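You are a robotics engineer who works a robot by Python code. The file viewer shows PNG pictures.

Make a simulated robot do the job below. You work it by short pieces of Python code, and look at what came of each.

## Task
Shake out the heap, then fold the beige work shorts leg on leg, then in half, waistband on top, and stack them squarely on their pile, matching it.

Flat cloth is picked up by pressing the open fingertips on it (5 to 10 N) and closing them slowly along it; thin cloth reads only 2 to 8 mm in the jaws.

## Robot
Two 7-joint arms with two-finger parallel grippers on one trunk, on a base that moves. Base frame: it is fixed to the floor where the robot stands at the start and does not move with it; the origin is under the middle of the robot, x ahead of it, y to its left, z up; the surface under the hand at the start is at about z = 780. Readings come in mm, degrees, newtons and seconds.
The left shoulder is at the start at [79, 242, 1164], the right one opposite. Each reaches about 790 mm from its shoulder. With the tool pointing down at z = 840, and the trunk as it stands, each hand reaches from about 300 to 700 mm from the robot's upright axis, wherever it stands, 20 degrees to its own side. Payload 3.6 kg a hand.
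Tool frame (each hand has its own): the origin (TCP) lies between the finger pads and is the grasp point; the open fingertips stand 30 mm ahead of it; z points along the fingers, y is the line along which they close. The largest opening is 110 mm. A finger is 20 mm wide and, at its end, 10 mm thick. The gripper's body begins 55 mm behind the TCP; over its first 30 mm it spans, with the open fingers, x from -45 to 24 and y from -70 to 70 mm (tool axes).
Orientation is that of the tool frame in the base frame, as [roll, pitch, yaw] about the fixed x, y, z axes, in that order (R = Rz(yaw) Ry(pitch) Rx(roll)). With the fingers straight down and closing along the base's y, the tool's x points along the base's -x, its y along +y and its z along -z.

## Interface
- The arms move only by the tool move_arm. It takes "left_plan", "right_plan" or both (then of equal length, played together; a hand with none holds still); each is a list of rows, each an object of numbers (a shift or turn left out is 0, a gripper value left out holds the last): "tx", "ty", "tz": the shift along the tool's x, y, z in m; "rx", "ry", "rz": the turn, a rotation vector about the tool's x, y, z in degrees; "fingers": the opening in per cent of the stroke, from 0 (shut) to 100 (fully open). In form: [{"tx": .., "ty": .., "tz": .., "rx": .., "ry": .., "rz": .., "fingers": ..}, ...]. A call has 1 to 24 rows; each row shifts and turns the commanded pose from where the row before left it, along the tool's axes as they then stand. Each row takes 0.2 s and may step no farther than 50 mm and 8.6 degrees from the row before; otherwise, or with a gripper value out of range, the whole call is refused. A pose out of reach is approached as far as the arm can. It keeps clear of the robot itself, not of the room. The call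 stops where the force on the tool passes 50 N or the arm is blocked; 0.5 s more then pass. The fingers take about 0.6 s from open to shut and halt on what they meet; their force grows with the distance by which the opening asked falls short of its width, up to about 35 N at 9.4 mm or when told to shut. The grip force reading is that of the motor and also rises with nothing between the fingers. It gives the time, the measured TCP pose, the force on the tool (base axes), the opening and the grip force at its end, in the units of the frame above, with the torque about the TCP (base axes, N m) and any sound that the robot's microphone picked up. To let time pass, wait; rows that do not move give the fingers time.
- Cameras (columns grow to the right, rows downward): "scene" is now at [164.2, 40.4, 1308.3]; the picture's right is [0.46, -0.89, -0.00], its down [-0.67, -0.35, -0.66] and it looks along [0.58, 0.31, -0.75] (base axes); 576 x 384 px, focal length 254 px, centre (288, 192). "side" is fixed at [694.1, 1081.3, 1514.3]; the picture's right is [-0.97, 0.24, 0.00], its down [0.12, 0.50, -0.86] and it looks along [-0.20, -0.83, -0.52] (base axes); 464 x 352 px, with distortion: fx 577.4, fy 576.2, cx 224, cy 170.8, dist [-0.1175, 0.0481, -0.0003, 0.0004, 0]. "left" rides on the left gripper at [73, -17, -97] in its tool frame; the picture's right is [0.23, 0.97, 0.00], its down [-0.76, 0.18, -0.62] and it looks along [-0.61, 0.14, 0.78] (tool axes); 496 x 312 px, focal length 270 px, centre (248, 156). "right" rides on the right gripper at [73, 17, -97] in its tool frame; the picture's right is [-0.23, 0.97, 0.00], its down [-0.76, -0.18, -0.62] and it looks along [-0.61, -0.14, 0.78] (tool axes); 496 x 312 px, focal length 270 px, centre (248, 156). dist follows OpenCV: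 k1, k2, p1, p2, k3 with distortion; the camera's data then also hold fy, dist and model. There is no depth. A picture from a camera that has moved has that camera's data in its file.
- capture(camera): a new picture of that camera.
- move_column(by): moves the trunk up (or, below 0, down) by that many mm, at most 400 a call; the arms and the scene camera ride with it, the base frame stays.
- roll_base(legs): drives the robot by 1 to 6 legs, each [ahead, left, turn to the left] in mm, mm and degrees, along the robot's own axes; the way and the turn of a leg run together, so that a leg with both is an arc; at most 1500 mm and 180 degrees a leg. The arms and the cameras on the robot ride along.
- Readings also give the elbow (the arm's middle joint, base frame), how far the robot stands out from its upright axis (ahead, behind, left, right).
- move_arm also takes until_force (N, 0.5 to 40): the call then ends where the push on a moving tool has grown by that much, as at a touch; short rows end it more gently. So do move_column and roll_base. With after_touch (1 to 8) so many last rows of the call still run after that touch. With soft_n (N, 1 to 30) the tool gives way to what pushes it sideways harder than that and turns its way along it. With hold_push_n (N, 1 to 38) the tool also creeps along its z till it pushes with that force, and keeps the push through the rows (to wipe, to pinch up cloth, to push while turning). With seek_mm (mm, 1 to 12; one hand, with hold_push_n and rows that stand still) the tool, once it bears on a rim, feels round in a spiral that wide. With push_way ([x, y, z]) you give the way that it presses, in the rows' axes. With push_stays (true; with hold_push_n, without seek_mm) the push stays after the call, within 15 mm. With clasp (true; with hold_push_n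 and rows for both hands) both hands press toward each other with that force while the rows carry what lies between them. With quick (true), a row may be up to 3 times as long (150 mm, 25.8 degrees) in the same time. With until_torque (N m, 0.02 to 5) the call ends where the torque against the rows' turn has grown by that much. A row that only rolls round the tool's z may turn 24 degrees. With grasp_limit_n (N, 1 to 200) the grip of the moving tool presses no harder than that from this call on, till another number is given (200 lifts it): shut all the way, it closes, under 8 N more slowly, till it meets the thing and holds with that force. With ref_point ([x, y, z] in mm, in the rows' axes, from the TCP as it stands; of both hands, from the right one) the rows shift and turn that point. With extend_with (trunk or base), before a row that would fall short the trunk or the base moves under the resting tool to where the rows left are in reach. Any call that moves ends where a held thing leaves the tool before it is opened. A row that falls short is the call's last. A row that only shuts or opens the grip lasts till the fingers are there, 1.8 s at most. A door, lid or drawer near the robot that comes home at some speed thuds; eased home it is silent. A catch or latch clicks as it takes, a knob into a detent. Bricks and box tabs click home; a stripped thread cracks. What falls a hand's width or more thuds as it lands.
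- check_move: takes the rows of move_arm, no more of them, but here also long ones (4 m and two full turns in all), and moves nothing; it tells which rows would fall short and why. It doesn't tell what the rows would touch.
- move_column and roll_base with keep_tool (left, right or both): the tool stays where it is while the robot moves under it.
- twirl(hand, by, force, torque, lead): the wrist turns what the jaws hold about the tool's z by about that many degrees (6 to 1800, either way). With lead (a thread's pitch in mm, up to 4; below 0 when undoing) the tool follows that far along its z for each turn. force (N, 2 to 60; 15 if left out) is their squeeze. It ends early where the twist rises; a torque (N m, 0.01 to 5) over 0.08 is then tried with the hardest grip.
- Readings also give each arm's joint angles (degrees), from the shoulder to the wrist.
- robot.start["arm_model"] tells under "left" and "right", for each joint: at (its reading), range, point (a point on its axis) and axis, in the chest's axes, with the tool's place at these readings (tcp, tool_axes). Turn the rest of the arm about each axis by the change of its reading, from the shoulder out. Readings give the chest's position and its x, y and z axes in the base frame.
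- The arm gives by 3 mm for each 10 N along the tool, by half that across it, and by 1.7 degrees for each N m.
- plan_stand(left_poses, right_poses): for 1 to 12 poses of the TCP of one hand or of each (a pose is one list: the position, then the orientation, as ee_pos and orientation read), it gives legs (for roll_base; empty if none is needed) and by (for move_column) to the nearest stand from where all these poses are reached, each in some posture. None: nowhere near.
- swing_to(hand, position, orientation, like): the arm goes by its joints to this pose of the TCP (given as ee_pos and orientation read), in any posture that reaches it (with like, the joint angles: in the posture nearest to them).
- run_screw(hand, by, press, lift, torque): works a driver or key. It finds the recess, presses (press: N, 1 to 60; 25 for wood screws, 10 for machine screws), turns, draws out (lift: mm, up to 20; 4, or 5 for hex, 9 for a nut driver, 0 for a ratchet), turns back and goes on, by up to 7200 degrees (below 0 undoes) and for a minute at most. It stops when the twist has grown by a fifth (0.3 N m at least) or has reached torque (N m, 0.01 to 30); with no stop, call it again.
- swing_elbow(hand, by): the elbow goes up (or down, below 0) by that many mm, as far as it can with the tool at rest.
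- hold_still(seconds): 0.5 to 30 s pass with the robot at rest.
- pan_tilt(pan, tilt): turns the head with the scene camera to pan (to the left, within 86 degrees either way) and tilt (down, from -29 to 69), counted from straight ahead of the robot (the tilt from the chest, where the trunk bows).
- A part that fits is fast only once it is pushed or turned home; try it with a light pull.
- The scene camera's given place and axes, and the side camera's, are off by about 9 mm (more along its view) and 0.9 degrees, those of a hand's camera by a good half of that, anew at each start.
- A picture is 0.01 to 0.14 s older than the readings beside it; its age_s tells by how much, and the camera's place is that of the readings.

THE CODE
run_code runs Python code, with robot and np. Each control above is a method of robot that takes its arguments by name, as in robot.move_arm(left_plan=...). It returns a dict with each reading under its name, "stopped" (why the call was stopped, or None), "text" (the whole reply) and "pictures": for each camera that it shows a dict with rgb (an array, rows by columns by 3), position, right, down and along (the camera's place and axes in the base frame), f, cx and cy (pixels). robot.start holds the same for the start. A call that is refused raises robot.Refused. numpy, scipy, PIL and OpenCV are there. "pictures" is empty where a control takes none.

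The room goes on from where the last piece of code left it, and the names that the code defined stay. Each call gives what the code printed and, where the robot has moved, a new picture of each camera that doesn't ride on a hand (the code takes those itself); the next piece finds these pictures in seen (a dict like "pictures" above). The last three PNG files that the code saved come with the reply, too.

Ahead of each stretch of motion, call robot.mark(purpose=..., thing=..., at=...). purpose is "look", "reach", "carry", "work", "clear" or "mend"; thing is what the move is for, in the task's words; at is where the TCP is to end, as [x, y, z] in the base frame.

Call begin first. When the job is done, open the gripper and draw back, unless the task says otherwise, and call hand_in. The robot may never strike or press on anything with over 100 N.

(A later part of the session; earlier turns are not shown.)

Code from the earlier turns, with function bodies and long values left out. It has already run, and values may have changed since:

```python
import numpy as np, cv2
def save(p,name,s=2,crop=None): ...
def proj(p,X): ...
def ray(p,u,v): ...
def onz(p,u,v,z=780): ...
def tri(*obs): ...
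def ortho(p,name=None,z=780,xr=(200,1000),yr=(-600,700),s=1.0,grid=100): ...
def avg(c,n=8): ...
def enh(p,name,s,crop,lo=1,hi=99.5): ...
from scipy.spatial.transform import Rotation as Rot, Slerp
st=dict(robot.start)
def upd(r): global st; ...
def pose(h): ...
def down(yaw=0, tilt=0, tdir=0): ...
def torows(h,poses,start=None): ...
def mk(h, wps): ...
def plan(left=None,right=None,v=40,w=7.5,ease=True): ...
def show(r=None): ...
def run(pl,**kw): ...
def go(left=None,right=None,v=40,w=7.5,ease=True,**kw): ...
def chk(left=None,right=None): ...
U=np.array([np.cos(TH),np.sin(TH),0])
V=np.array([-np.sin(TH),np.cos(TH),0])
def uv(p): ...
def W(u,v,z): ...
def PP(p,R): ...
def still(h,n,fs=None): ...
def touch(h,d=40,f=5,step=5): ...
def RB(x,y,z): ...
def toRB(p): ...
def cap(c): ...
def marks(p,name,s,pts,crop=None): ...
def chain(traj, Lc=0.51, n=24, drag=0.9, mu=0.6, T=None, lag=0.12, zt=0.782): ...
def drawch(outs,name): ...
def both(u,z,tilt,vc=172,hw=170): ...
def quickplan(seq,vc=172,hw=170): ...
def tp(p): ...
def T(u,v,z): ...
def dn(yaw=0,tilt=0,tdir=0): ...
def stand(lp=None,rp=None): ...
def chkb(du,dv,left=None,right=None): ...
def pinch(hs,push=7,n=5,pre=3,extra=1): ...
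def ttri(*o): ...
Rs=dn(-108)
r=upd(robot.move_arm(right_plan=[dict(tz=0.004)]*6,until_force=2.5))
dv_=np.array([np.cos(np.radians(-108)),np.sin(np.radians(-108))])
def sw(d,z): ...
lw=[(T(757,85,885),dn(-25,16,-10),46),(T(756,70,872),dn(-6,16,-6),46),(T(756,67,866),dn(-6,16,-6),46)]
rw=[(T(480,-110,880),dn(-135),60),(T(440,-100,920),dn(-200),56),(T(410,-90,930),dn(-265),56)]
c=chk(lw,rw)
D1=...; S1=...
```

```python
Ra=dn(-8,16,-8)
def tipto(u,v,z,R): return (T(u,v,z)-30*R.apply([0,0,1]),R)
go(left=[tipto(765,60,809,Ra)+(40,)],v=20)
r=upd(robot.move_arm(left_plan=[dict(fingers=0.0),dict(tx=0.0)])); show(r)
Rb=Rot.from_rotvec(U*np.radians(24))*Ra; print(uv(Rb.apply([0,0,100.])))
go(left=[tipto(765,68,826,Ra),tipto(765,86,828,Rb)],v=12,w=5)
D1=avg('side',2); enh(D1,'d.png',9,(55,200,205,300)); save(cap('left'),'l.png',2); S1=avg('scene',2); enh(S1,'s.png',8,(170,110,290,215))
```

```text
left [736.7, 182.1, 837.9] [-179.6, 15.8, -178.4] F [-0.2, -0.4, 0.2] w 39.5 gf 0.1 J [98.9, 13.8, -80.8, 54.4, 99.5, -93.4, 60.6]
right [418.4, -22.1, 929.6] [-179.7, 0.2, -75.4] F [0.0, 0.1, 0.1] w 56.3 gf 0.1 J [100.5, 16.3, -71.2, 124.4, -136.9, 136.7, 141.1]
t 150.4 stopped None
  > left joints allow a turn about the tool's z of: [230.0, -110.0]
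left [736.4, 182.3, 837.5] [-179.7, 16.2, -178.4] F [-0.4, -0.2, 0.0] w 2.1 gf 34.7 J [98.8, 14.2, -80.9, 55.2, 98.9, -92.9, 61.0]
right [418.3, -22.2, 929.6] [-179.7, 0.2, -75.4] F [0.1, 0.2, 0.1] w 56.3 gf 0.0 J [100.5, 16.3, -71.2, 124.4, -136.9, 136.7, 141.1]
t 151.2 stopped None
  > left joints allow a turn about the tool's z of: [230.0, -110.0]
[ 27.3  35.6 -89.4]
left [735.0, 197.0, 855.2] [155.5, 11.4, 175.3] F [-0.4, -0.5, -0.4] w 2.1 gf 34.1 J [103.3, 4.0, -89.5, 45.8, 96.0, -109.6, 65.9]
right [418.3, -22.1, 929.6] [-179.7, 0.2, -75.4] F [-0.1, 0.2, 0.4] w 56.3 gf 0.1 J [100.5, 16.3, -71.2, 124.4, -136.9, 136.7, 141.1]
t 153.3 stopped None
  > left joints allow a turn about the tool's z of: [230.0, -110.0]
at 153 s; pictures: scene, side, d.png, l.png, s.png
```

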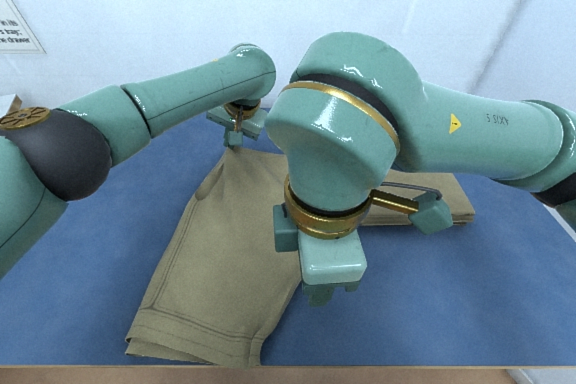

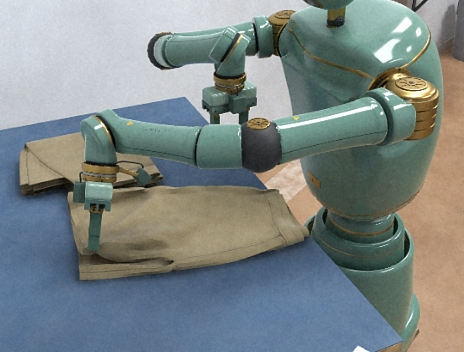

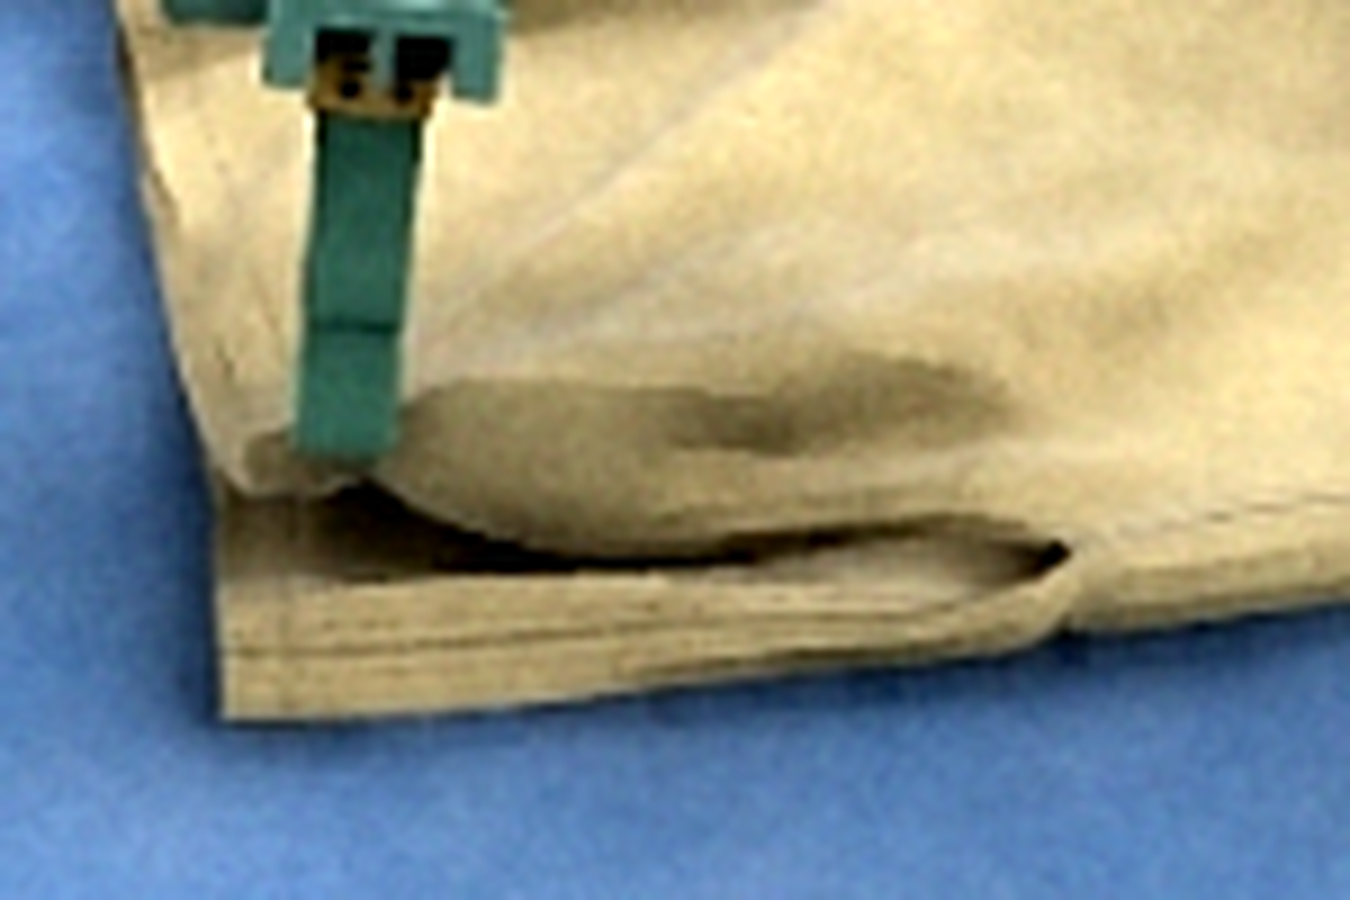

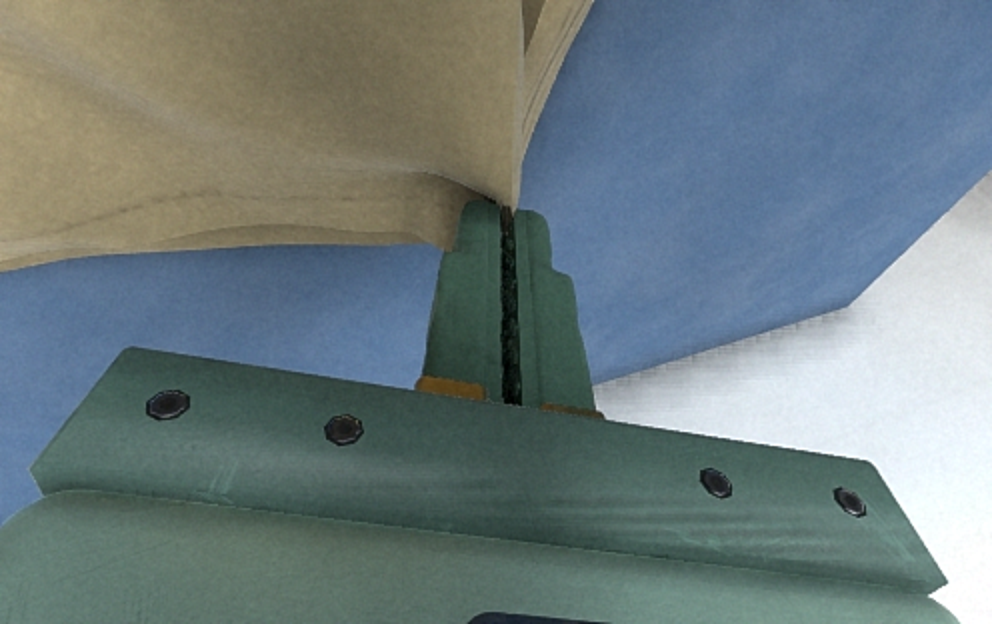

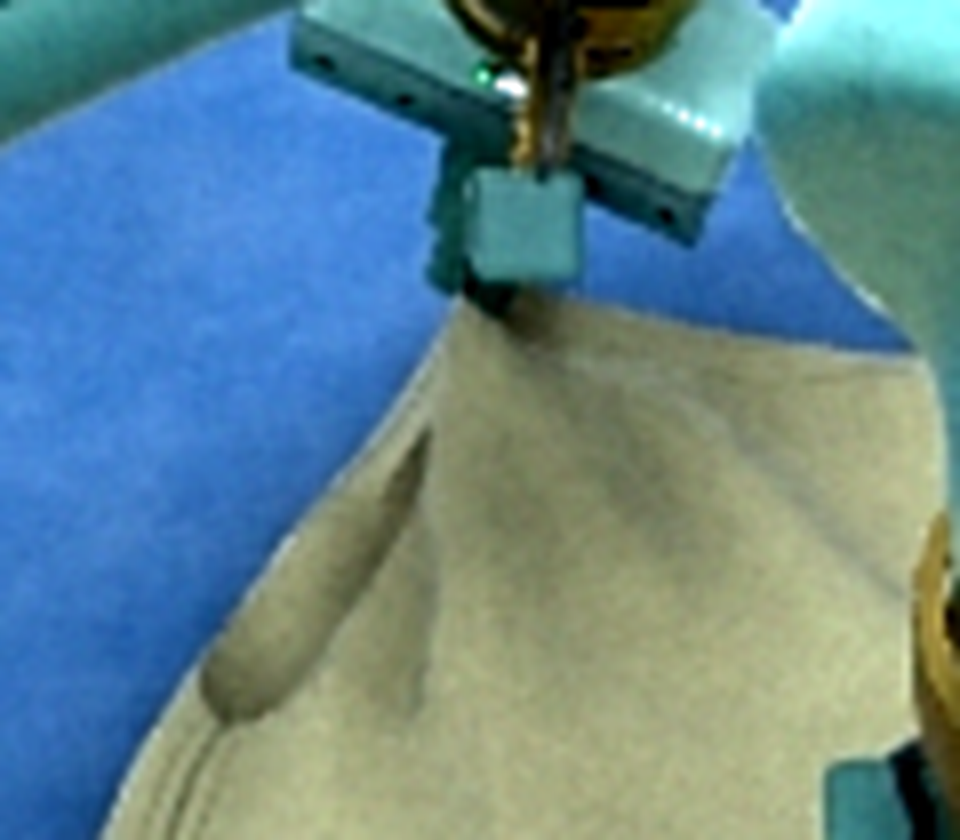

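```python
Rc=Rot.from_rotvec(U*np.radians(-12))*Ra
go(left=[tipto(766,97,818,Ra),tipto(767,103,805,Rc)],v=12,w=7)
p,_=pose('left')
LP=[(p,Rc,14/1.1),(p+[0,0,4],Rc,22/1.1),(p+[0,0,25]-8*U,Rc,24/1.1),(p+[0,0,60]-30*U+8*V,Rc,24/1.1)]
r=run(dict(left_plan=torows('left',LP))); show(r)
D1=avg('side',2); enh(D1,'d.png',9,(55,180,205,300)); save(cap('left'),'l.png',2); S1=avg('scene',2); ortho(tp(S1),'a.png',z=790,xr=(300,900),yr=(-450,320),s=1.8)
```

```text
left [731.3, 231.2, 832.8] [-167.4, 16.8, -175.2] F [-0.5, -0.7, -0.3] w 2.1 gf 35.1 J [95.1, 23.9, -74.9, 58.0, 104.4, -86.2, 50.5]
right [418.3, -22.1, 929.6] [-179.7, 0.2, -75.4] F [0.1, 0.0, 0.4] w 56.3 gf 0.1 J [100.6, 16.3, -71.1, 124.4, -136.9, 136.8, 141.1]
t 155.1 stopped None
  > left joints allow a turn about the tool's z of: [220.0, -120.0]
left [700.4, 233.9, 892.4] [-167.4, 17.6, -175.0] F [-0.1, -0.6, 0.0] w 22.3 gf 0.0 J [99.6, 31.2, -74.5, 72.4, 109.0, -93.2, 61.0]
right [418.3, -22.1, 929.4] [-179.8, 0.3, -75.4] F [0.1, 0.0, 0.0] w 56.3 gf 0.0 J [100.6, 16.3, -71.1, 124.4, -136.9, 136.8, 141.1]
t 156.5 stopped None
  > left joints allow a turn about the tool's z of: [230.0, -140.0]
at 156 s; pictures: scene, side, d.png, l.png, a.png
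```

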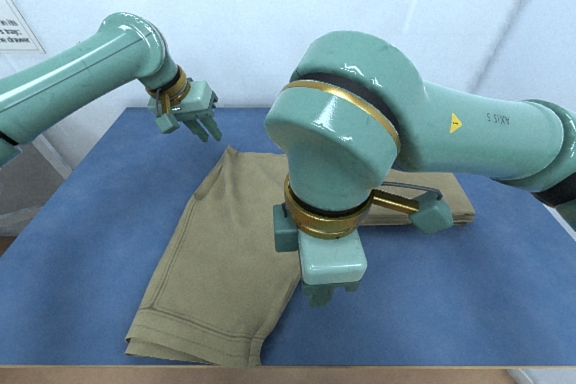

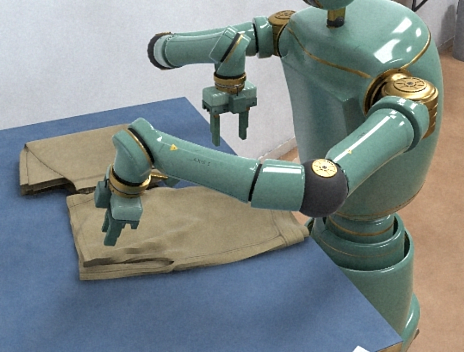

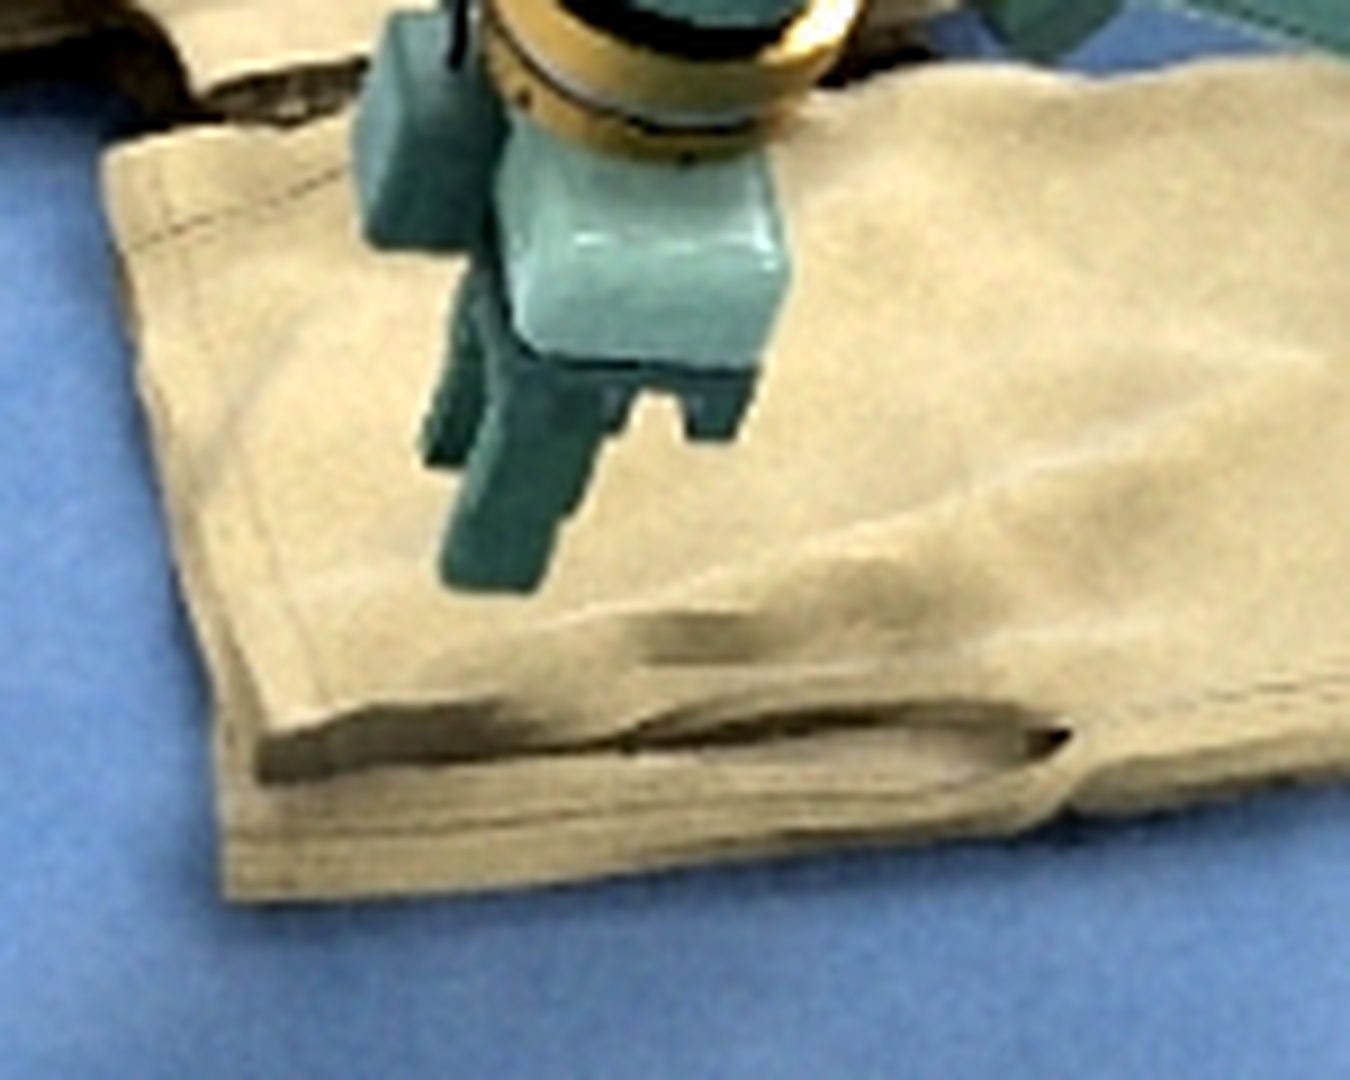

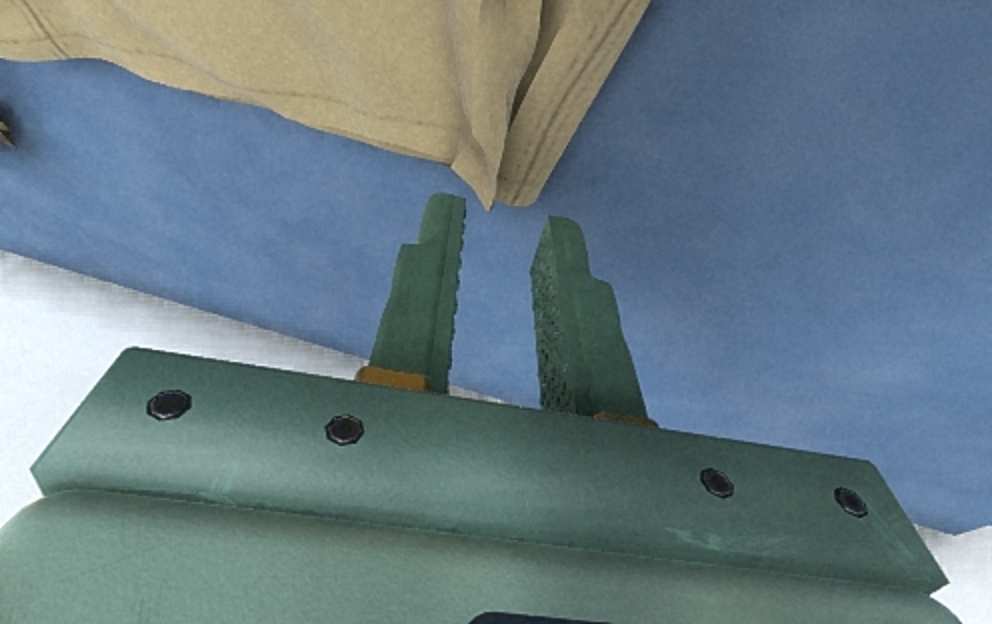

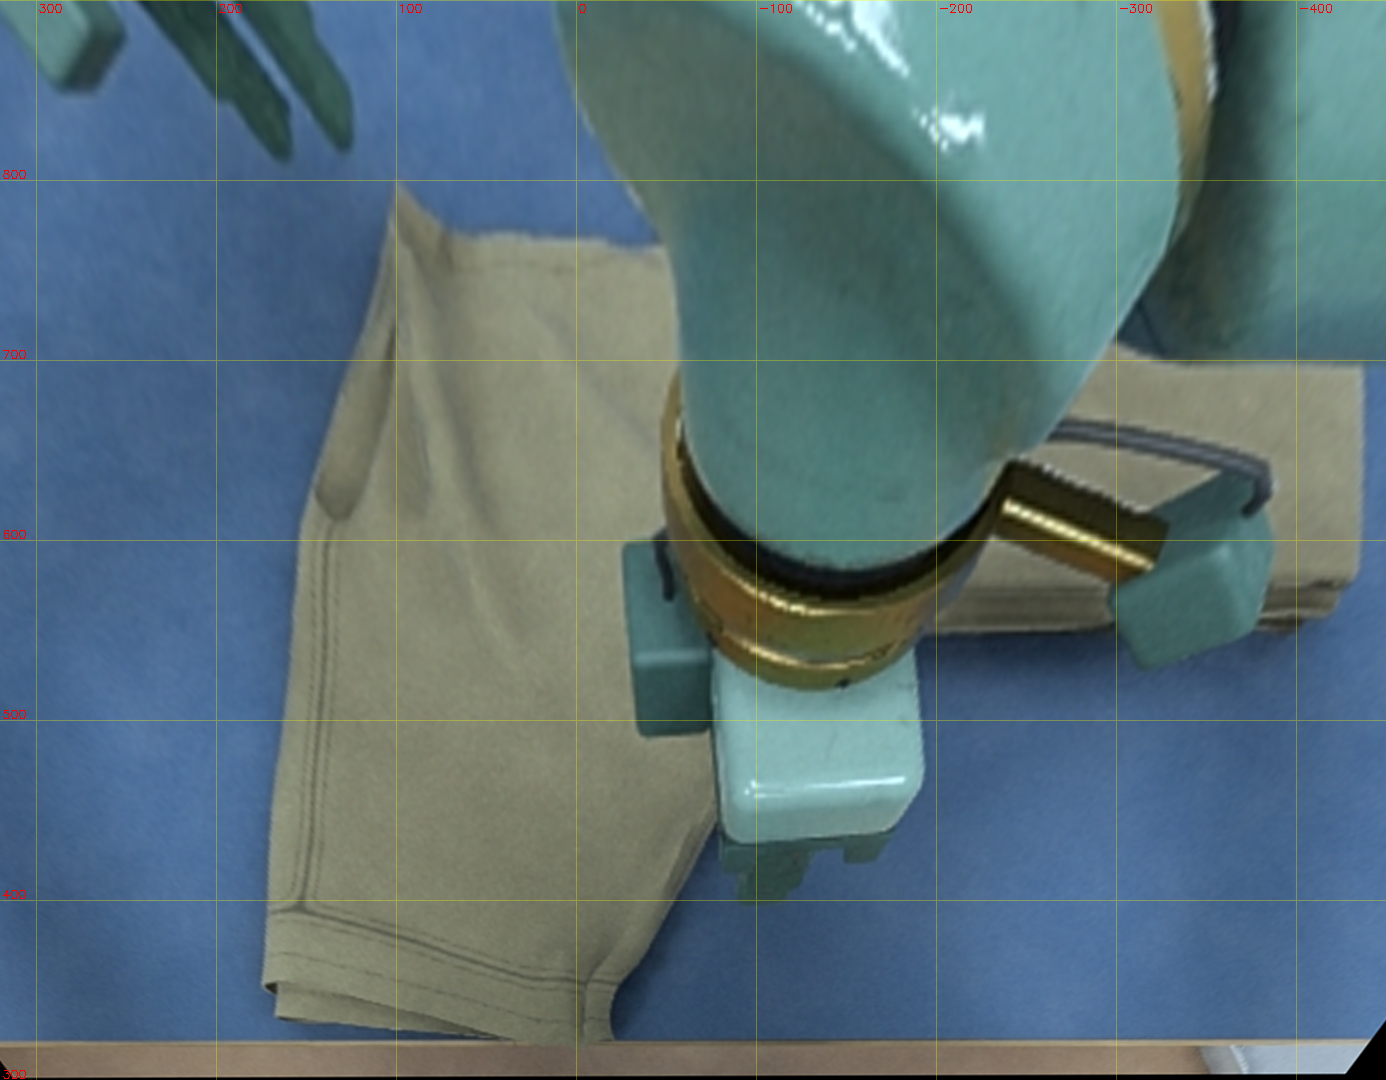

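```python
def lean(R,a,az):
    a_=np.radians(az+9.3); return Rot.from_rotvec(np.array([np.sin(a_),-np.cos(a_),0])*np.radians(a))*R
def RLw(f,s=12,y=-6): return lean(lean(dn(-90+y),s,-90+y),f,y)
def RRw(f,s=12,y=-6): return lean(lean(dn(-270+y),s,90+y),f,y)
b=uv(list(st['robot x, y, heading'][:2])+[0]); print(b)
for bu,bv in[(-15,80),(0,80)]:
  for s in(6,12):
    print(bu,bv,s,end=' ')
    lw=[tipto(520,170,900,RLw(5,s,30)),tipto(356,150,830,RLw(5,s)),tipto(356,150,783,RLw(5,s)),tipto(405,150,1035,RLw(0,s)),tipto(520,148,980,RLw(0,s)),tipto(650,146,810,RLw(-5,s))]
    rw=[tipto(380,-20,890,RRw(3,s)),tipto(352,28,830,RRw(3,s)),tipto(352,28,783,RRw(3,s)),tipto(400,28,1035,RRw(0,s)),tipto(520,25,980,RRw(0,s)),tipto(645,23,810,RRw(-5,s))]
    chkb(bu-b[0],bv-b[1],lw,rw)
```

```text
[ 38.5 -57.7   0. ]
-15 80 6 every row is in reach
-15 80 12 every row is in reach
0 80 6 every row is in reach
0 80 12 every row is in reach
at 156 s; pictures: scene, side
```

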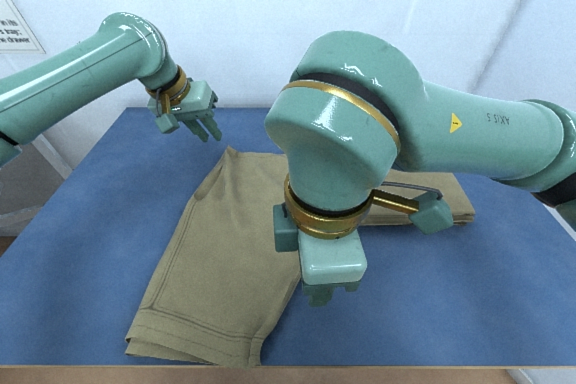

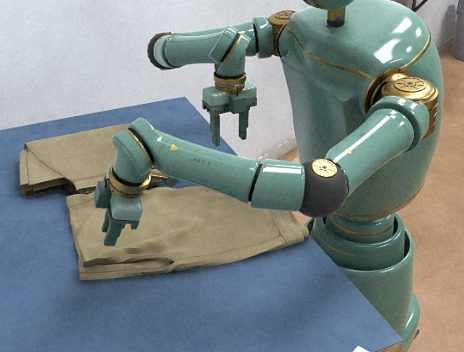

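```python
robot.mark(purpose='reach',thing='waistband of the beige work shorts',at=list(T(356,150,815)))
r=upd(robot.roll_base(legs=[[-38,138,0]])); print(r['stopped'],st['robot x, y, heading'],uv(list(st['robot x, y, heading'][:2])+[0]))
s=8
lw=[tipto(500,200,885,RLw(5,s,30))+(50,),tipto(356,152,835,RLw(5,s))+(52,)]
rw=[tipto(362,30,870,RRw(3,s))+(46,),tipto(354,28,835,RRw(3,s))+(44,)]
c=chk(lw,rw)
if 'every row' in c['text']:
    go(lw,rw,v=40,w=8.2)
    L1=avg('left',2);R1=avg('right',2)
    ortho(tp(L1),'a.png',z=787,xr=(290,440),yr=(60,220),s=6,grid=20);ortho(tp(R1),'b.png',z=787,xr=(290,440),yr=(-50,110),s=6,grid=20)
```

```text
None [-15.8, 78.4, 9.3] [-2.9 79.9  0. ]
every row is in reach
left [323.3, 211.8, 864.8] [174.6, 7.9, 92.4] F [-0.2, -0.5, -0.3] w 50.4 gf 0.0 J [97.6, 32.6, -82.0, 140.5, 116.9, -110.8, 46.1]
right [343.4, 80.2, 865.0] [-176.8, 7.9, -86.2] F [0.1, 0.4, 0.4] w 44.3 gf 0.1 J [86.3, 25.2, -72.1, 137.9, -149.4, 130.0, 155.8]
t 161.0 stopped None
  > left joints allow a turn about the tool's z of: [250.0, -140.0]
  > right joints allow a turn about the tool's z of: [30.0, -360.0]
at 161 s; pictures: scene, side, a.png, b.png
```

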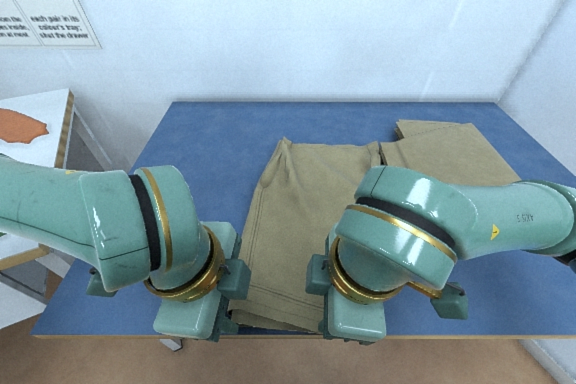

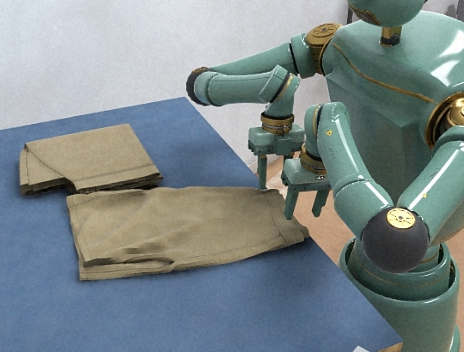

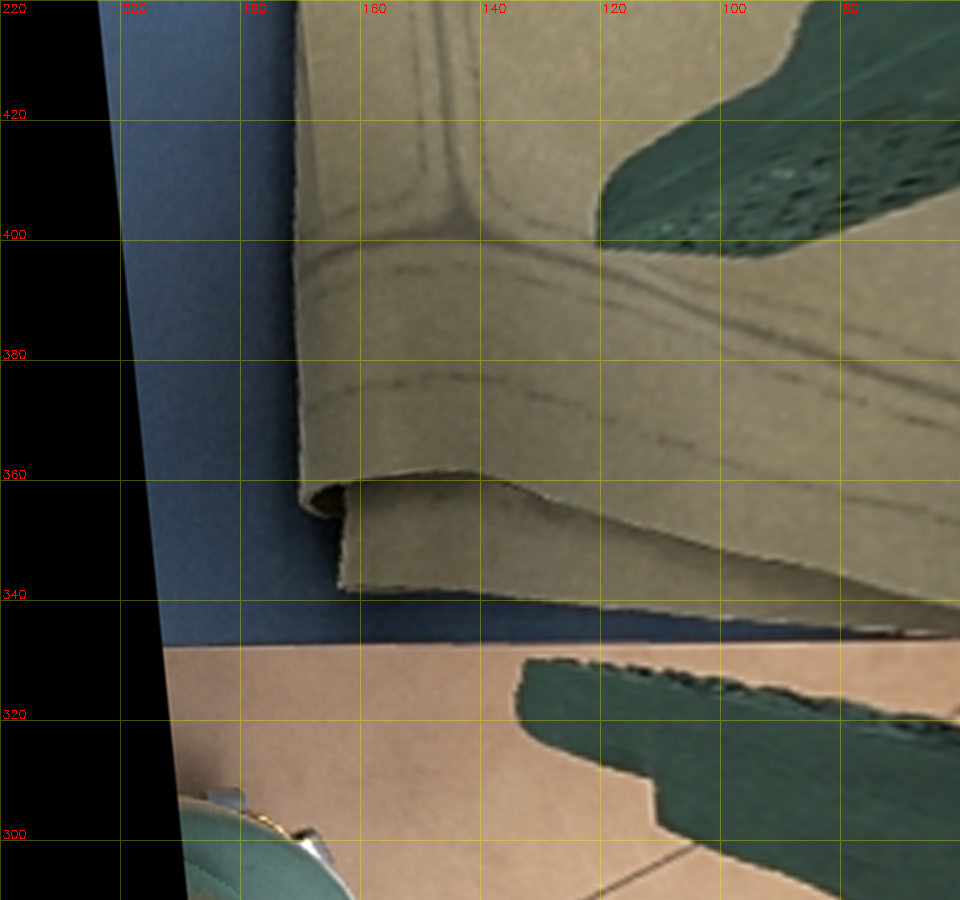

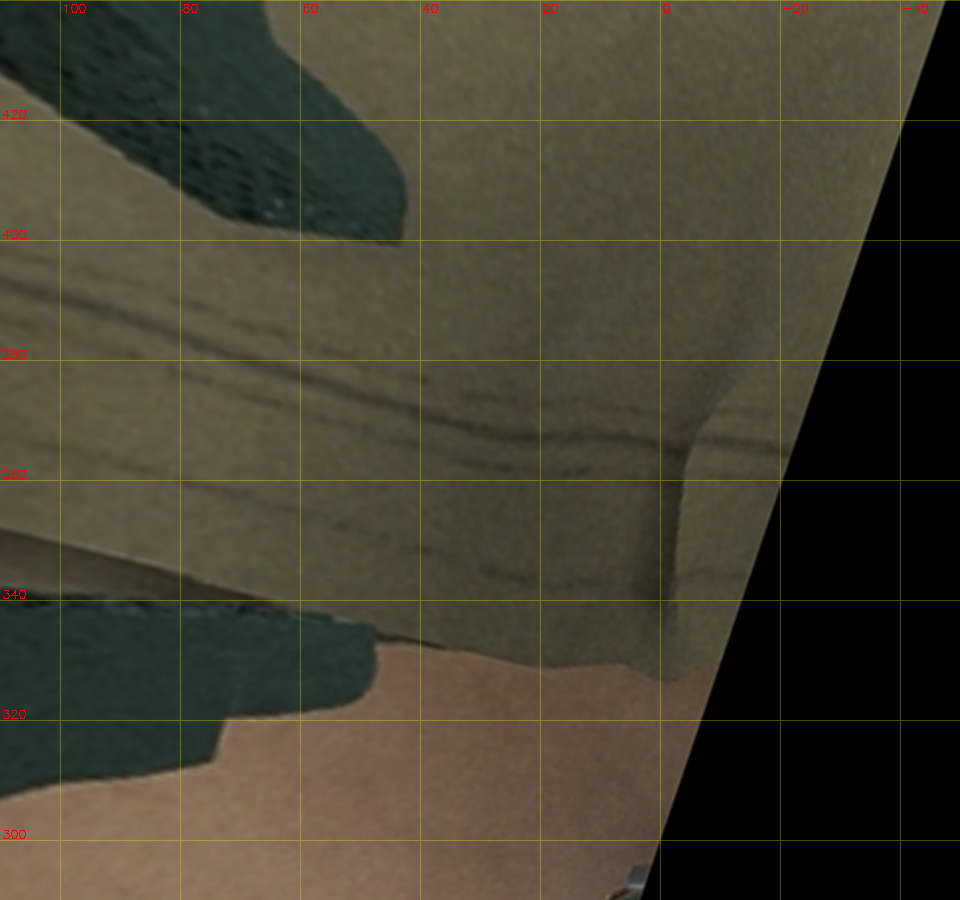

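```python
go([tipto(365,151,794,RLw(5,s))+(50,)],[tipto(363,30,794,RRw(3,s))+(44,)],v=20)
pinch(['left','right'],8,pre=4)
save(cap('left'),'l.png',2);save(cap('right'),'r.png',2)
S1=cap('scene'); print(uv(onz(S1,60,336,780)),uv(onz(S1,500,335,780)))
```

```text
left [332.9, 212.5, 823.2] [175.4, 8.0, 92.5] F [-0.6, -0.4, 0.1] w 50.4 gf 0.1 J [90.2, 33.3, -84.4, 137.5, 108.1, -109.7, 41.3]
right [351.9, 84.6, 823.2] [-176.9, 7.9, -86.3] F [-0.4, 0.3, 0.3] w 44.3 gf 0.2 J [81.5, 26.6, -76.7, 135.2, -154.4, 124.7, 154.7]
t 162.2 stopped None
  > left joints allow a turn about the tool's z of: [240.0, -130.0]
  > right joints allow a turn about the tool's z of: [20.0, -360.0]
left [334.3, 210.1, 812.7] [175.3, 8.4, 92.7] F [0.0, -2.5, 8.4] w 11.5 gf 35.3 J [88.4, 33.2, -85.1, 136.7, 105.3, -108.7, 40.2]
right [351.0, 86.1, 818.0] [-176.9, 8.3, -86.4] F [-0.5, 0.5, 8.5] w 7.6 gf 5.4 J [80.5, 26.6, -77.1, 134.9, -155.1, 123.7, 154.9]
t 174.6 stopped None
  > left joints allow a turn about the tool's z of: [230.0, -130.0]
  > right joints allow a turn about the tool's z of: [20.0, -360.0]
[319.1 415.  780. ] [ 321.6 -230.6  780. ]
at 175 s; pictures: scene, side, l.png, r.png
```

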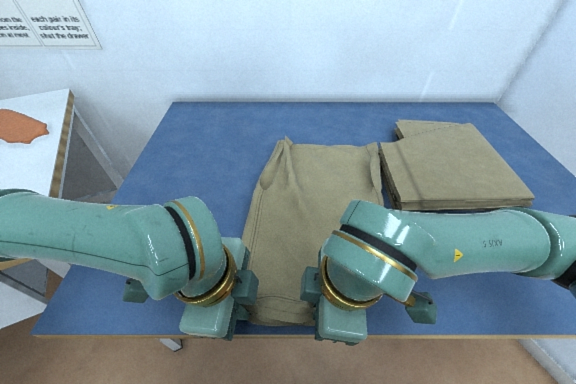

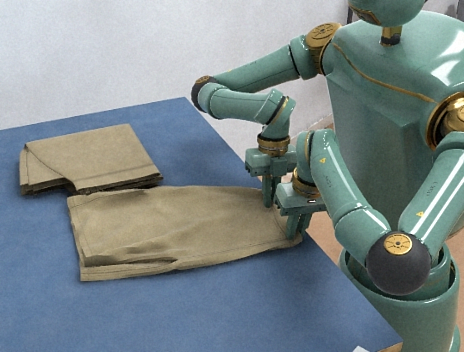

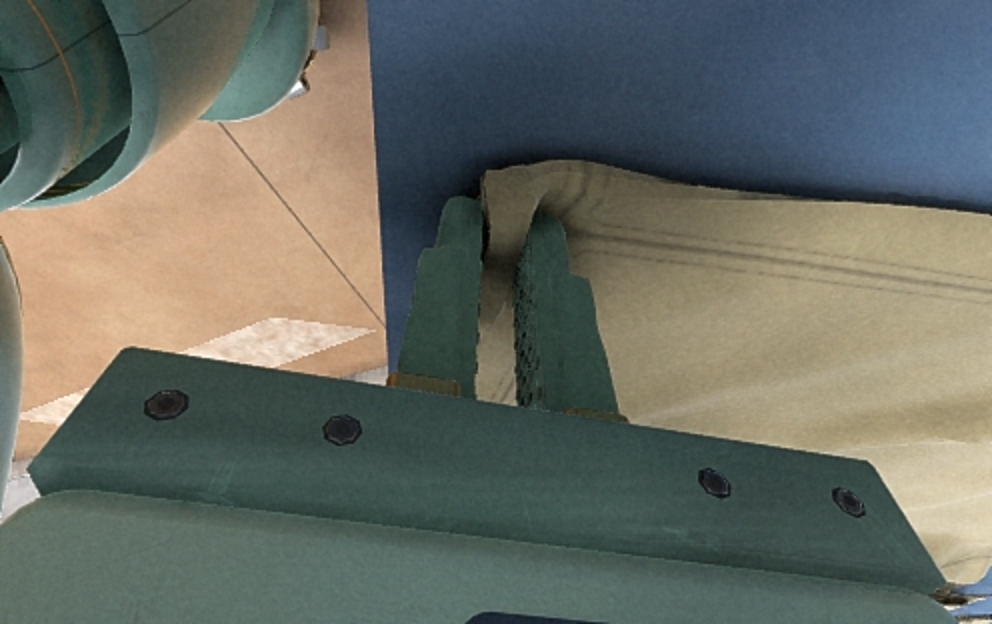

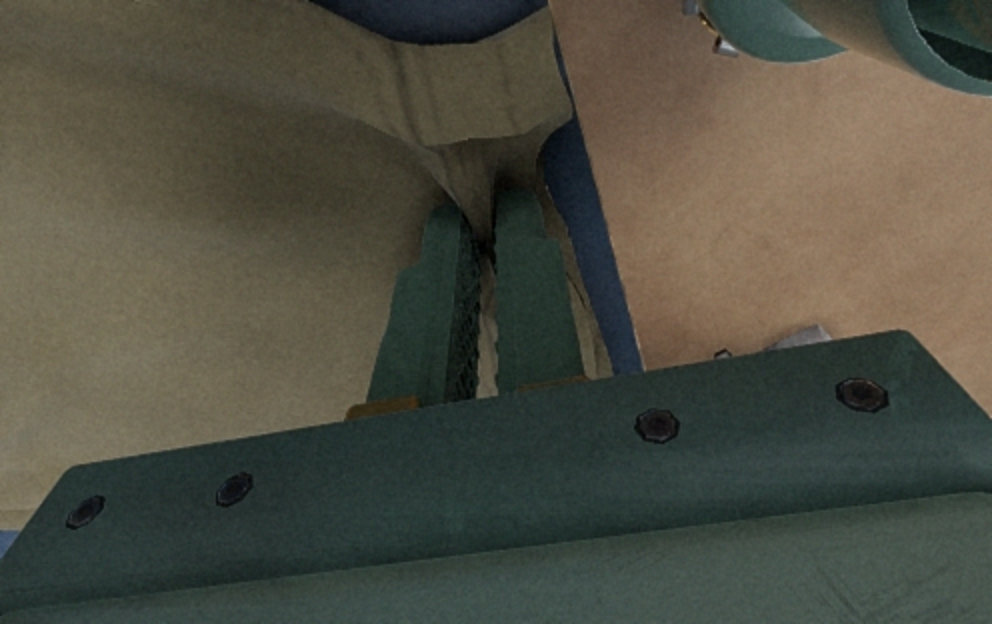

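```python
robot.mark(purpose='work',thing='fold the beige work shorts in half, waistband on top',at=list(T(650,146,840)))
go([tipto(385,151,880,RLw(3,s))],[tipto(378,30,884,RRw(3,s))],v=25)
save(cap('left'),'l.png',2);save(cap('right'),'r.png',2); D1=avg('side',2); enh(D1,'d.png',5,(50,130,330,310))
```

```text
left [353.0, 214.0, 907.0] [176.8, 7.7, 93.1] F [0.2, -3.0, -1.1] w 10.9 gf 33.1 J [104.3, 32.4, -78.9, 132.6, 127.8, -111.1, 40.1]
right [367.6, 86.4, 910.7] [-177.0, 7.8, -86.3] F [-0.1, 2.6, -0.2] w 4.2 gf 34.9 J [92.5, 24.3, -67.0, 132.3, -142.7, 132.6, 151.0]
t 176.7 stopped None
  > left joints allow a turn about the tool's z of: [240.0, -200.0]
  > right joints allow a turn about the tool's z of: [40.0, -340.0]
at 177 s; pictures: scene, side, l.png, r.png, d.png
```

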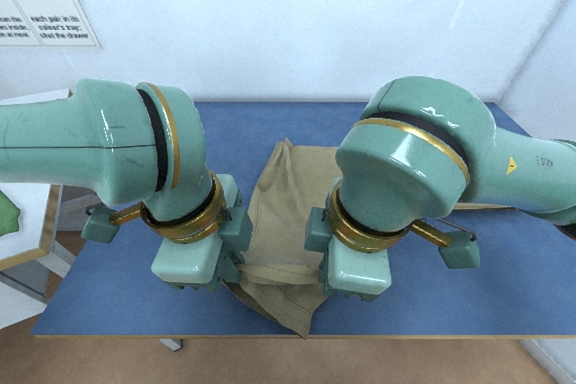

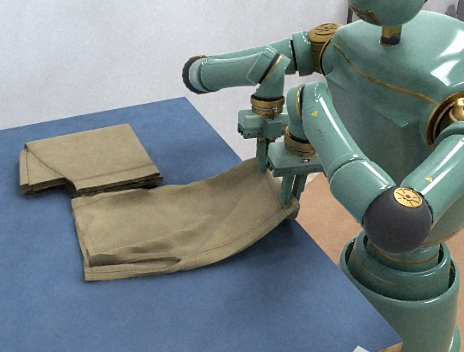

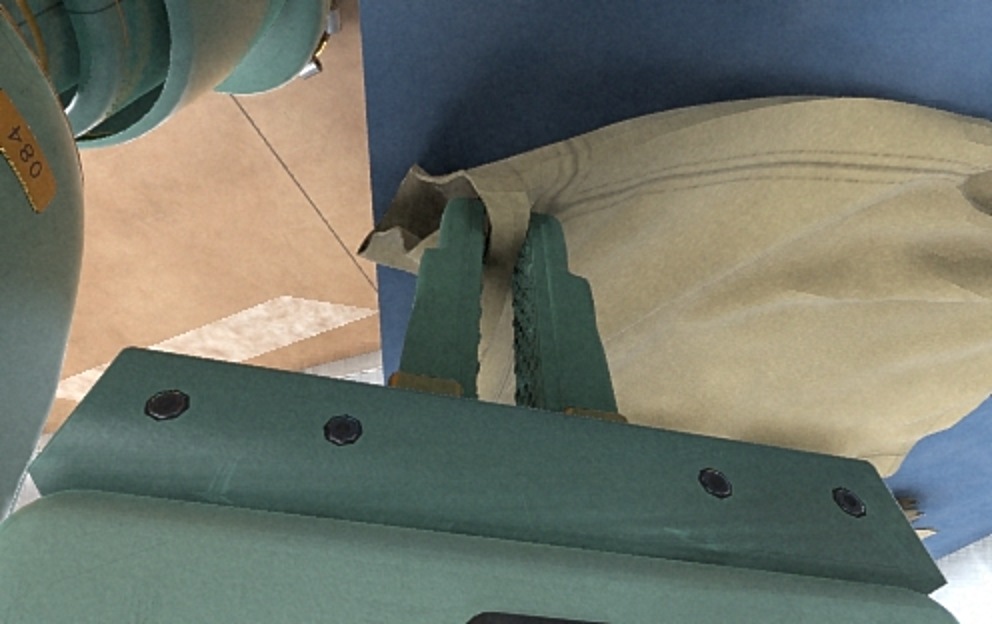

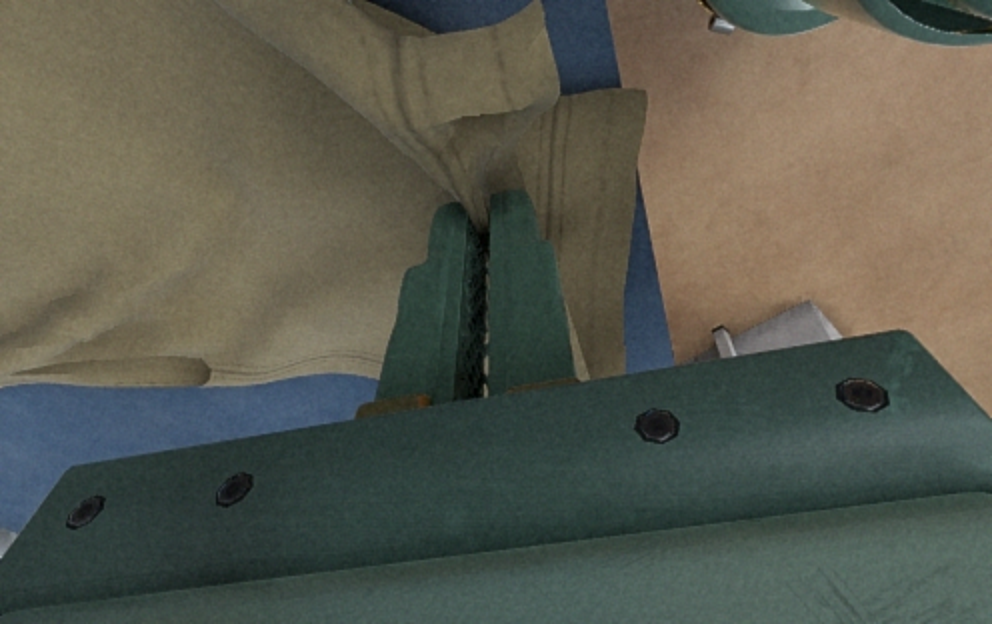

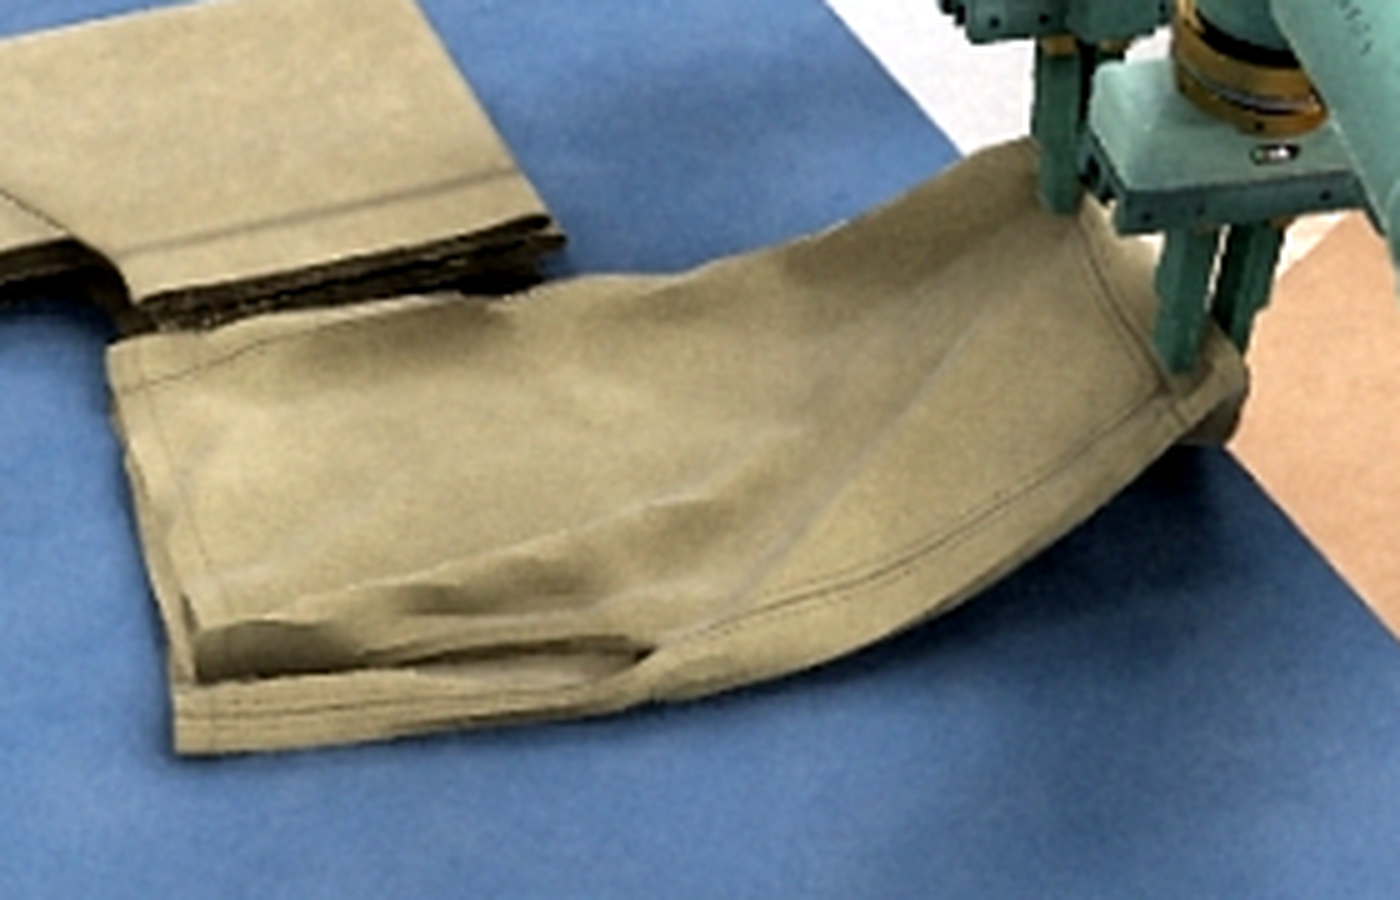

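```python
b=uv(list(st['robot x, y, heading'][:2])+[0]); print(b)
for bu in(-90,-130,-170):
  for f in(35,45):
    print(bu,f,end=' ')
    lw=[tipto(385+bu,151,880,RLw(3,s)),tipto(300,151,830,RLw(f,s)),tipto(328,151,785,RLw(f,s)),tipto(320,150,900,RLw(20,s)),tipto(310,150,1035,RLw(5,s)),tipto(430,148,980,RLw(0,s)),tipto(540,146,810,RLw(-5,s))]
    rw=[tipto(378+bu,30,884,RRw(3,s)),tipto(300,30,830,RRw(f,s)),tipto(328,30,785,RRw(f,s)),tipto(320,30,900,RRw(20,s)),tipto(310,30,1035,RRw(5,s)),tipto(430,28,980,RRw(0,s)),tipto(540,26,810,RRw(-5,s))]
    chkb(bu-b[0],0,lw,rw)
chk([tipto(350,151,835,RLw(3,s)),tipto(336,151,790,RLw(3,s))],[tipto(352,30,838,RRw(3,s)),tipto(340,30,794,RRw(3,s))])
```

```text
[-2.9 79.7  0. ]
-90 35 left hand would fall short: row 2, 3, 4 (row 2: joint 4 at its end (1 is at the shoulder); short by 30.0 mm and 17.0 degrees; another posture of the arm reaches the last pose; with extend_with the robot looks for a place from which the rows are in reach)
right hand would fall short: row 2, 3, 4 (row 2: joint 4, 5 at its end (1 is at the shoulder); short by 20.0 mm and 11.0 degrees; another posture of the arm reaches the last pose; with extend_with the robot looks for a place from which the rows are in reach)
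-90 45 left hand would fall short: row 2, 3, 4 (row 2: joint 4 at its end (1 is at the shoulder); short by 38.0 mm and 27.0 degrees; another posture of the arm reaches the last pose; with extend_with the robot looks for a place from which the rows are in reach)
right hand would fall short: row 2, 3, 4 (row 2: joint 4, 5 at its end (1 is at the shoulder); short by 32.0 mm and 21.0 degrees; another posture of the arm reaches the last pose; with extend_with the robot looks for a place from which the rows are in reach)
-130 35 left hand would fall short: row 2 (row 2: joint 4 at its end (1 is at the shoulder); short by 15.0 mm and 8.0 degrees; another posture of the arm reaches the last pose; with extend_with the robot looks for a place from which the rows are in reach)
right hand would fall short: row 2, 3 (row 2: joint 5, 7 at its end (1 is at the shoulder); short by 10.0 mm and 4.0 degrees; another posture of the arm reaches the last pose; with extend_with the robot looks for a place from which the rows are in reach)
-130 45 left hand would fall short: row 2, 3 (row 2: joint 4 at its end (1 is at the shoulder); short by 32.0 mm and 22.0 degrees; another posture of the arm reaches the last pose; with extend_with the robot looks for a place from which the rows are in reach)
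right hand would fall short: row 2, 3, 4 (row 2: joint 4, 5, 7 at its end (1 is at the shoulder); short by 24.0 mm and 14.0 degrees; another posture of the arm reaches the last pose; with extend_with the robot looks for a place from which the rows are in reach)
-170 35 left hand would fall short: row 7 (row 7: the arm is stretched; short by 40.0 mm and 1.0 degrees; the last pose is in reach with the trunk moved by -100.0 mm; with extend_with the robot looks for a place from which the rows are in reach)
right hand would fall short: row 2, 3, 7 (row 2: joint 5, 7 at its end (1 is at the shoulder); short by 3.0 mm and 1.0 degrees; the last pose is in reach with the trunk moved by -50.0 mm; with extend_with the robot looks for a place from which the rows are in reach)
-170 45 left hand would fall short: row 7 (row 7: the arm is stretched; short by 40.0 mm and 1.0 degrees; the last pose is in reach with the trunk moved by -100.0 mm; with extend_with the robot looks for a place from which the rows are in reach)
right hand would fall short: row 2, 3, 4, 7 (row 2: joint 5, 7 at its end (1 is at the shoulder); short by 26.0 mm and 11.0 degrees; the last pose is in reach with the trunk moved by -50.0 mm; with extend_with the robot looks for a place from which the rows are in reach)
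every row is in reach
at 177 s; pictures: scene, side
```

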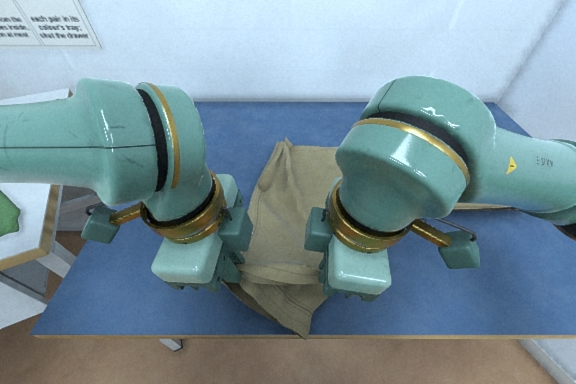

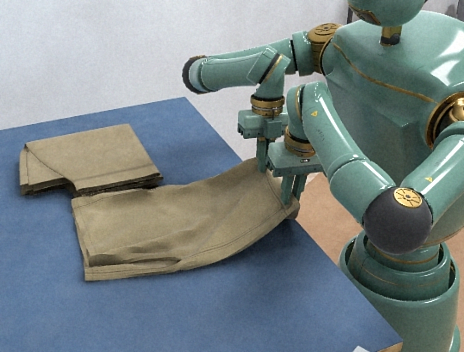

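```python
robot.mark(purpose='mend',thing='waistband of the beige work shorts (lower layers slipped out of the pinch)',at=list(T(336,151,820)))
go([tipto(348,151,830,RLw(3,s)),tipto(335,152,790,RLw(3,s))],[tipto(350,32,833,RRw(3,s)),tipto(338,34,795,RRw(3,s))],v=22)
pL,RL=pose('left');pR,RR=pose('right')
LP=[(pL-4*U,RL,22/1.1),(pL-9*U+[0,0,2],RL,34/1.1),(pL-12*U+[0,0,14],RL,40/1.1),(pL-12*U+[0,0,40],RL,44/1.1)]
RP=[(pR-4*U,RR,18/1.1),(pR-9*U+[0,0,2],RR,32/1.1),(pR-12*U+[0,0,14],RR,40/1.1),(pR-12*U+[0,0,40],RR,44/1.1)]
pl=dict(left_plan=torows('left',LP),right_plan=torows('right',RP)); c=robot.check_move(**pl); print(c['text'])
r=run(pl); show(r)
L1=avg('left',2);R1=avg('right',2);D1=avg('side',2)
save(L1,'l.png',2);save(R1,'r.png',2);enh(D1,'d.png',5,(70,130,350,310))
```

```text
left [304.1, 209.3, 819.1] [177.3, 7.7, 92.6] F [0.5, -1.0, 0.1] w 10.9 gf 33.5 J [91.5, 32.5, -87.9, 141.3, 107.8, -108.1, 45.7]
right [326.6, 84.3, 825.0] [-177.0, 7.7, -86.4] F [0.0, 1.2, 0.5] w 4.2 gf 34.2 J [81.6, 24.6, -78.4, 138.8, -155.8, 126.7, 159.2]
t 178.4 stopped None
  > left joints allow a turn about the tool's z of: [240.0, -130.0]
  > right joints allow a turn about the tool's z of: [20.0, -260.0]
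every row is in reach
left [294.3, 206.5, 859.4] [177.2, 8.1, 92.7] F [-0.4, -0.6, -0.1] w 44.1 gf 0.0 J [99.0, 31.3, -84.5, 144.1, 117.2, -108.2, 50.3]
right [314.6, 81.8, 864.9] [-177.1, 7.8, -86.3] F [0.2, 0.3, 0.2] w 44.1 gf 0.0 J [86.3, 21.9, -73.2, 141.6, -150.7, 132.6, 161.1]
t 179.8 stopped None
  > left joints allow a turn about the tool's z of: [0.0, 0.0]
  > right joints allow a turn about the tool's z of: [20.0, -240.0]
at 180 s; pictures: scene, side, l.png, r.png, d.png
```

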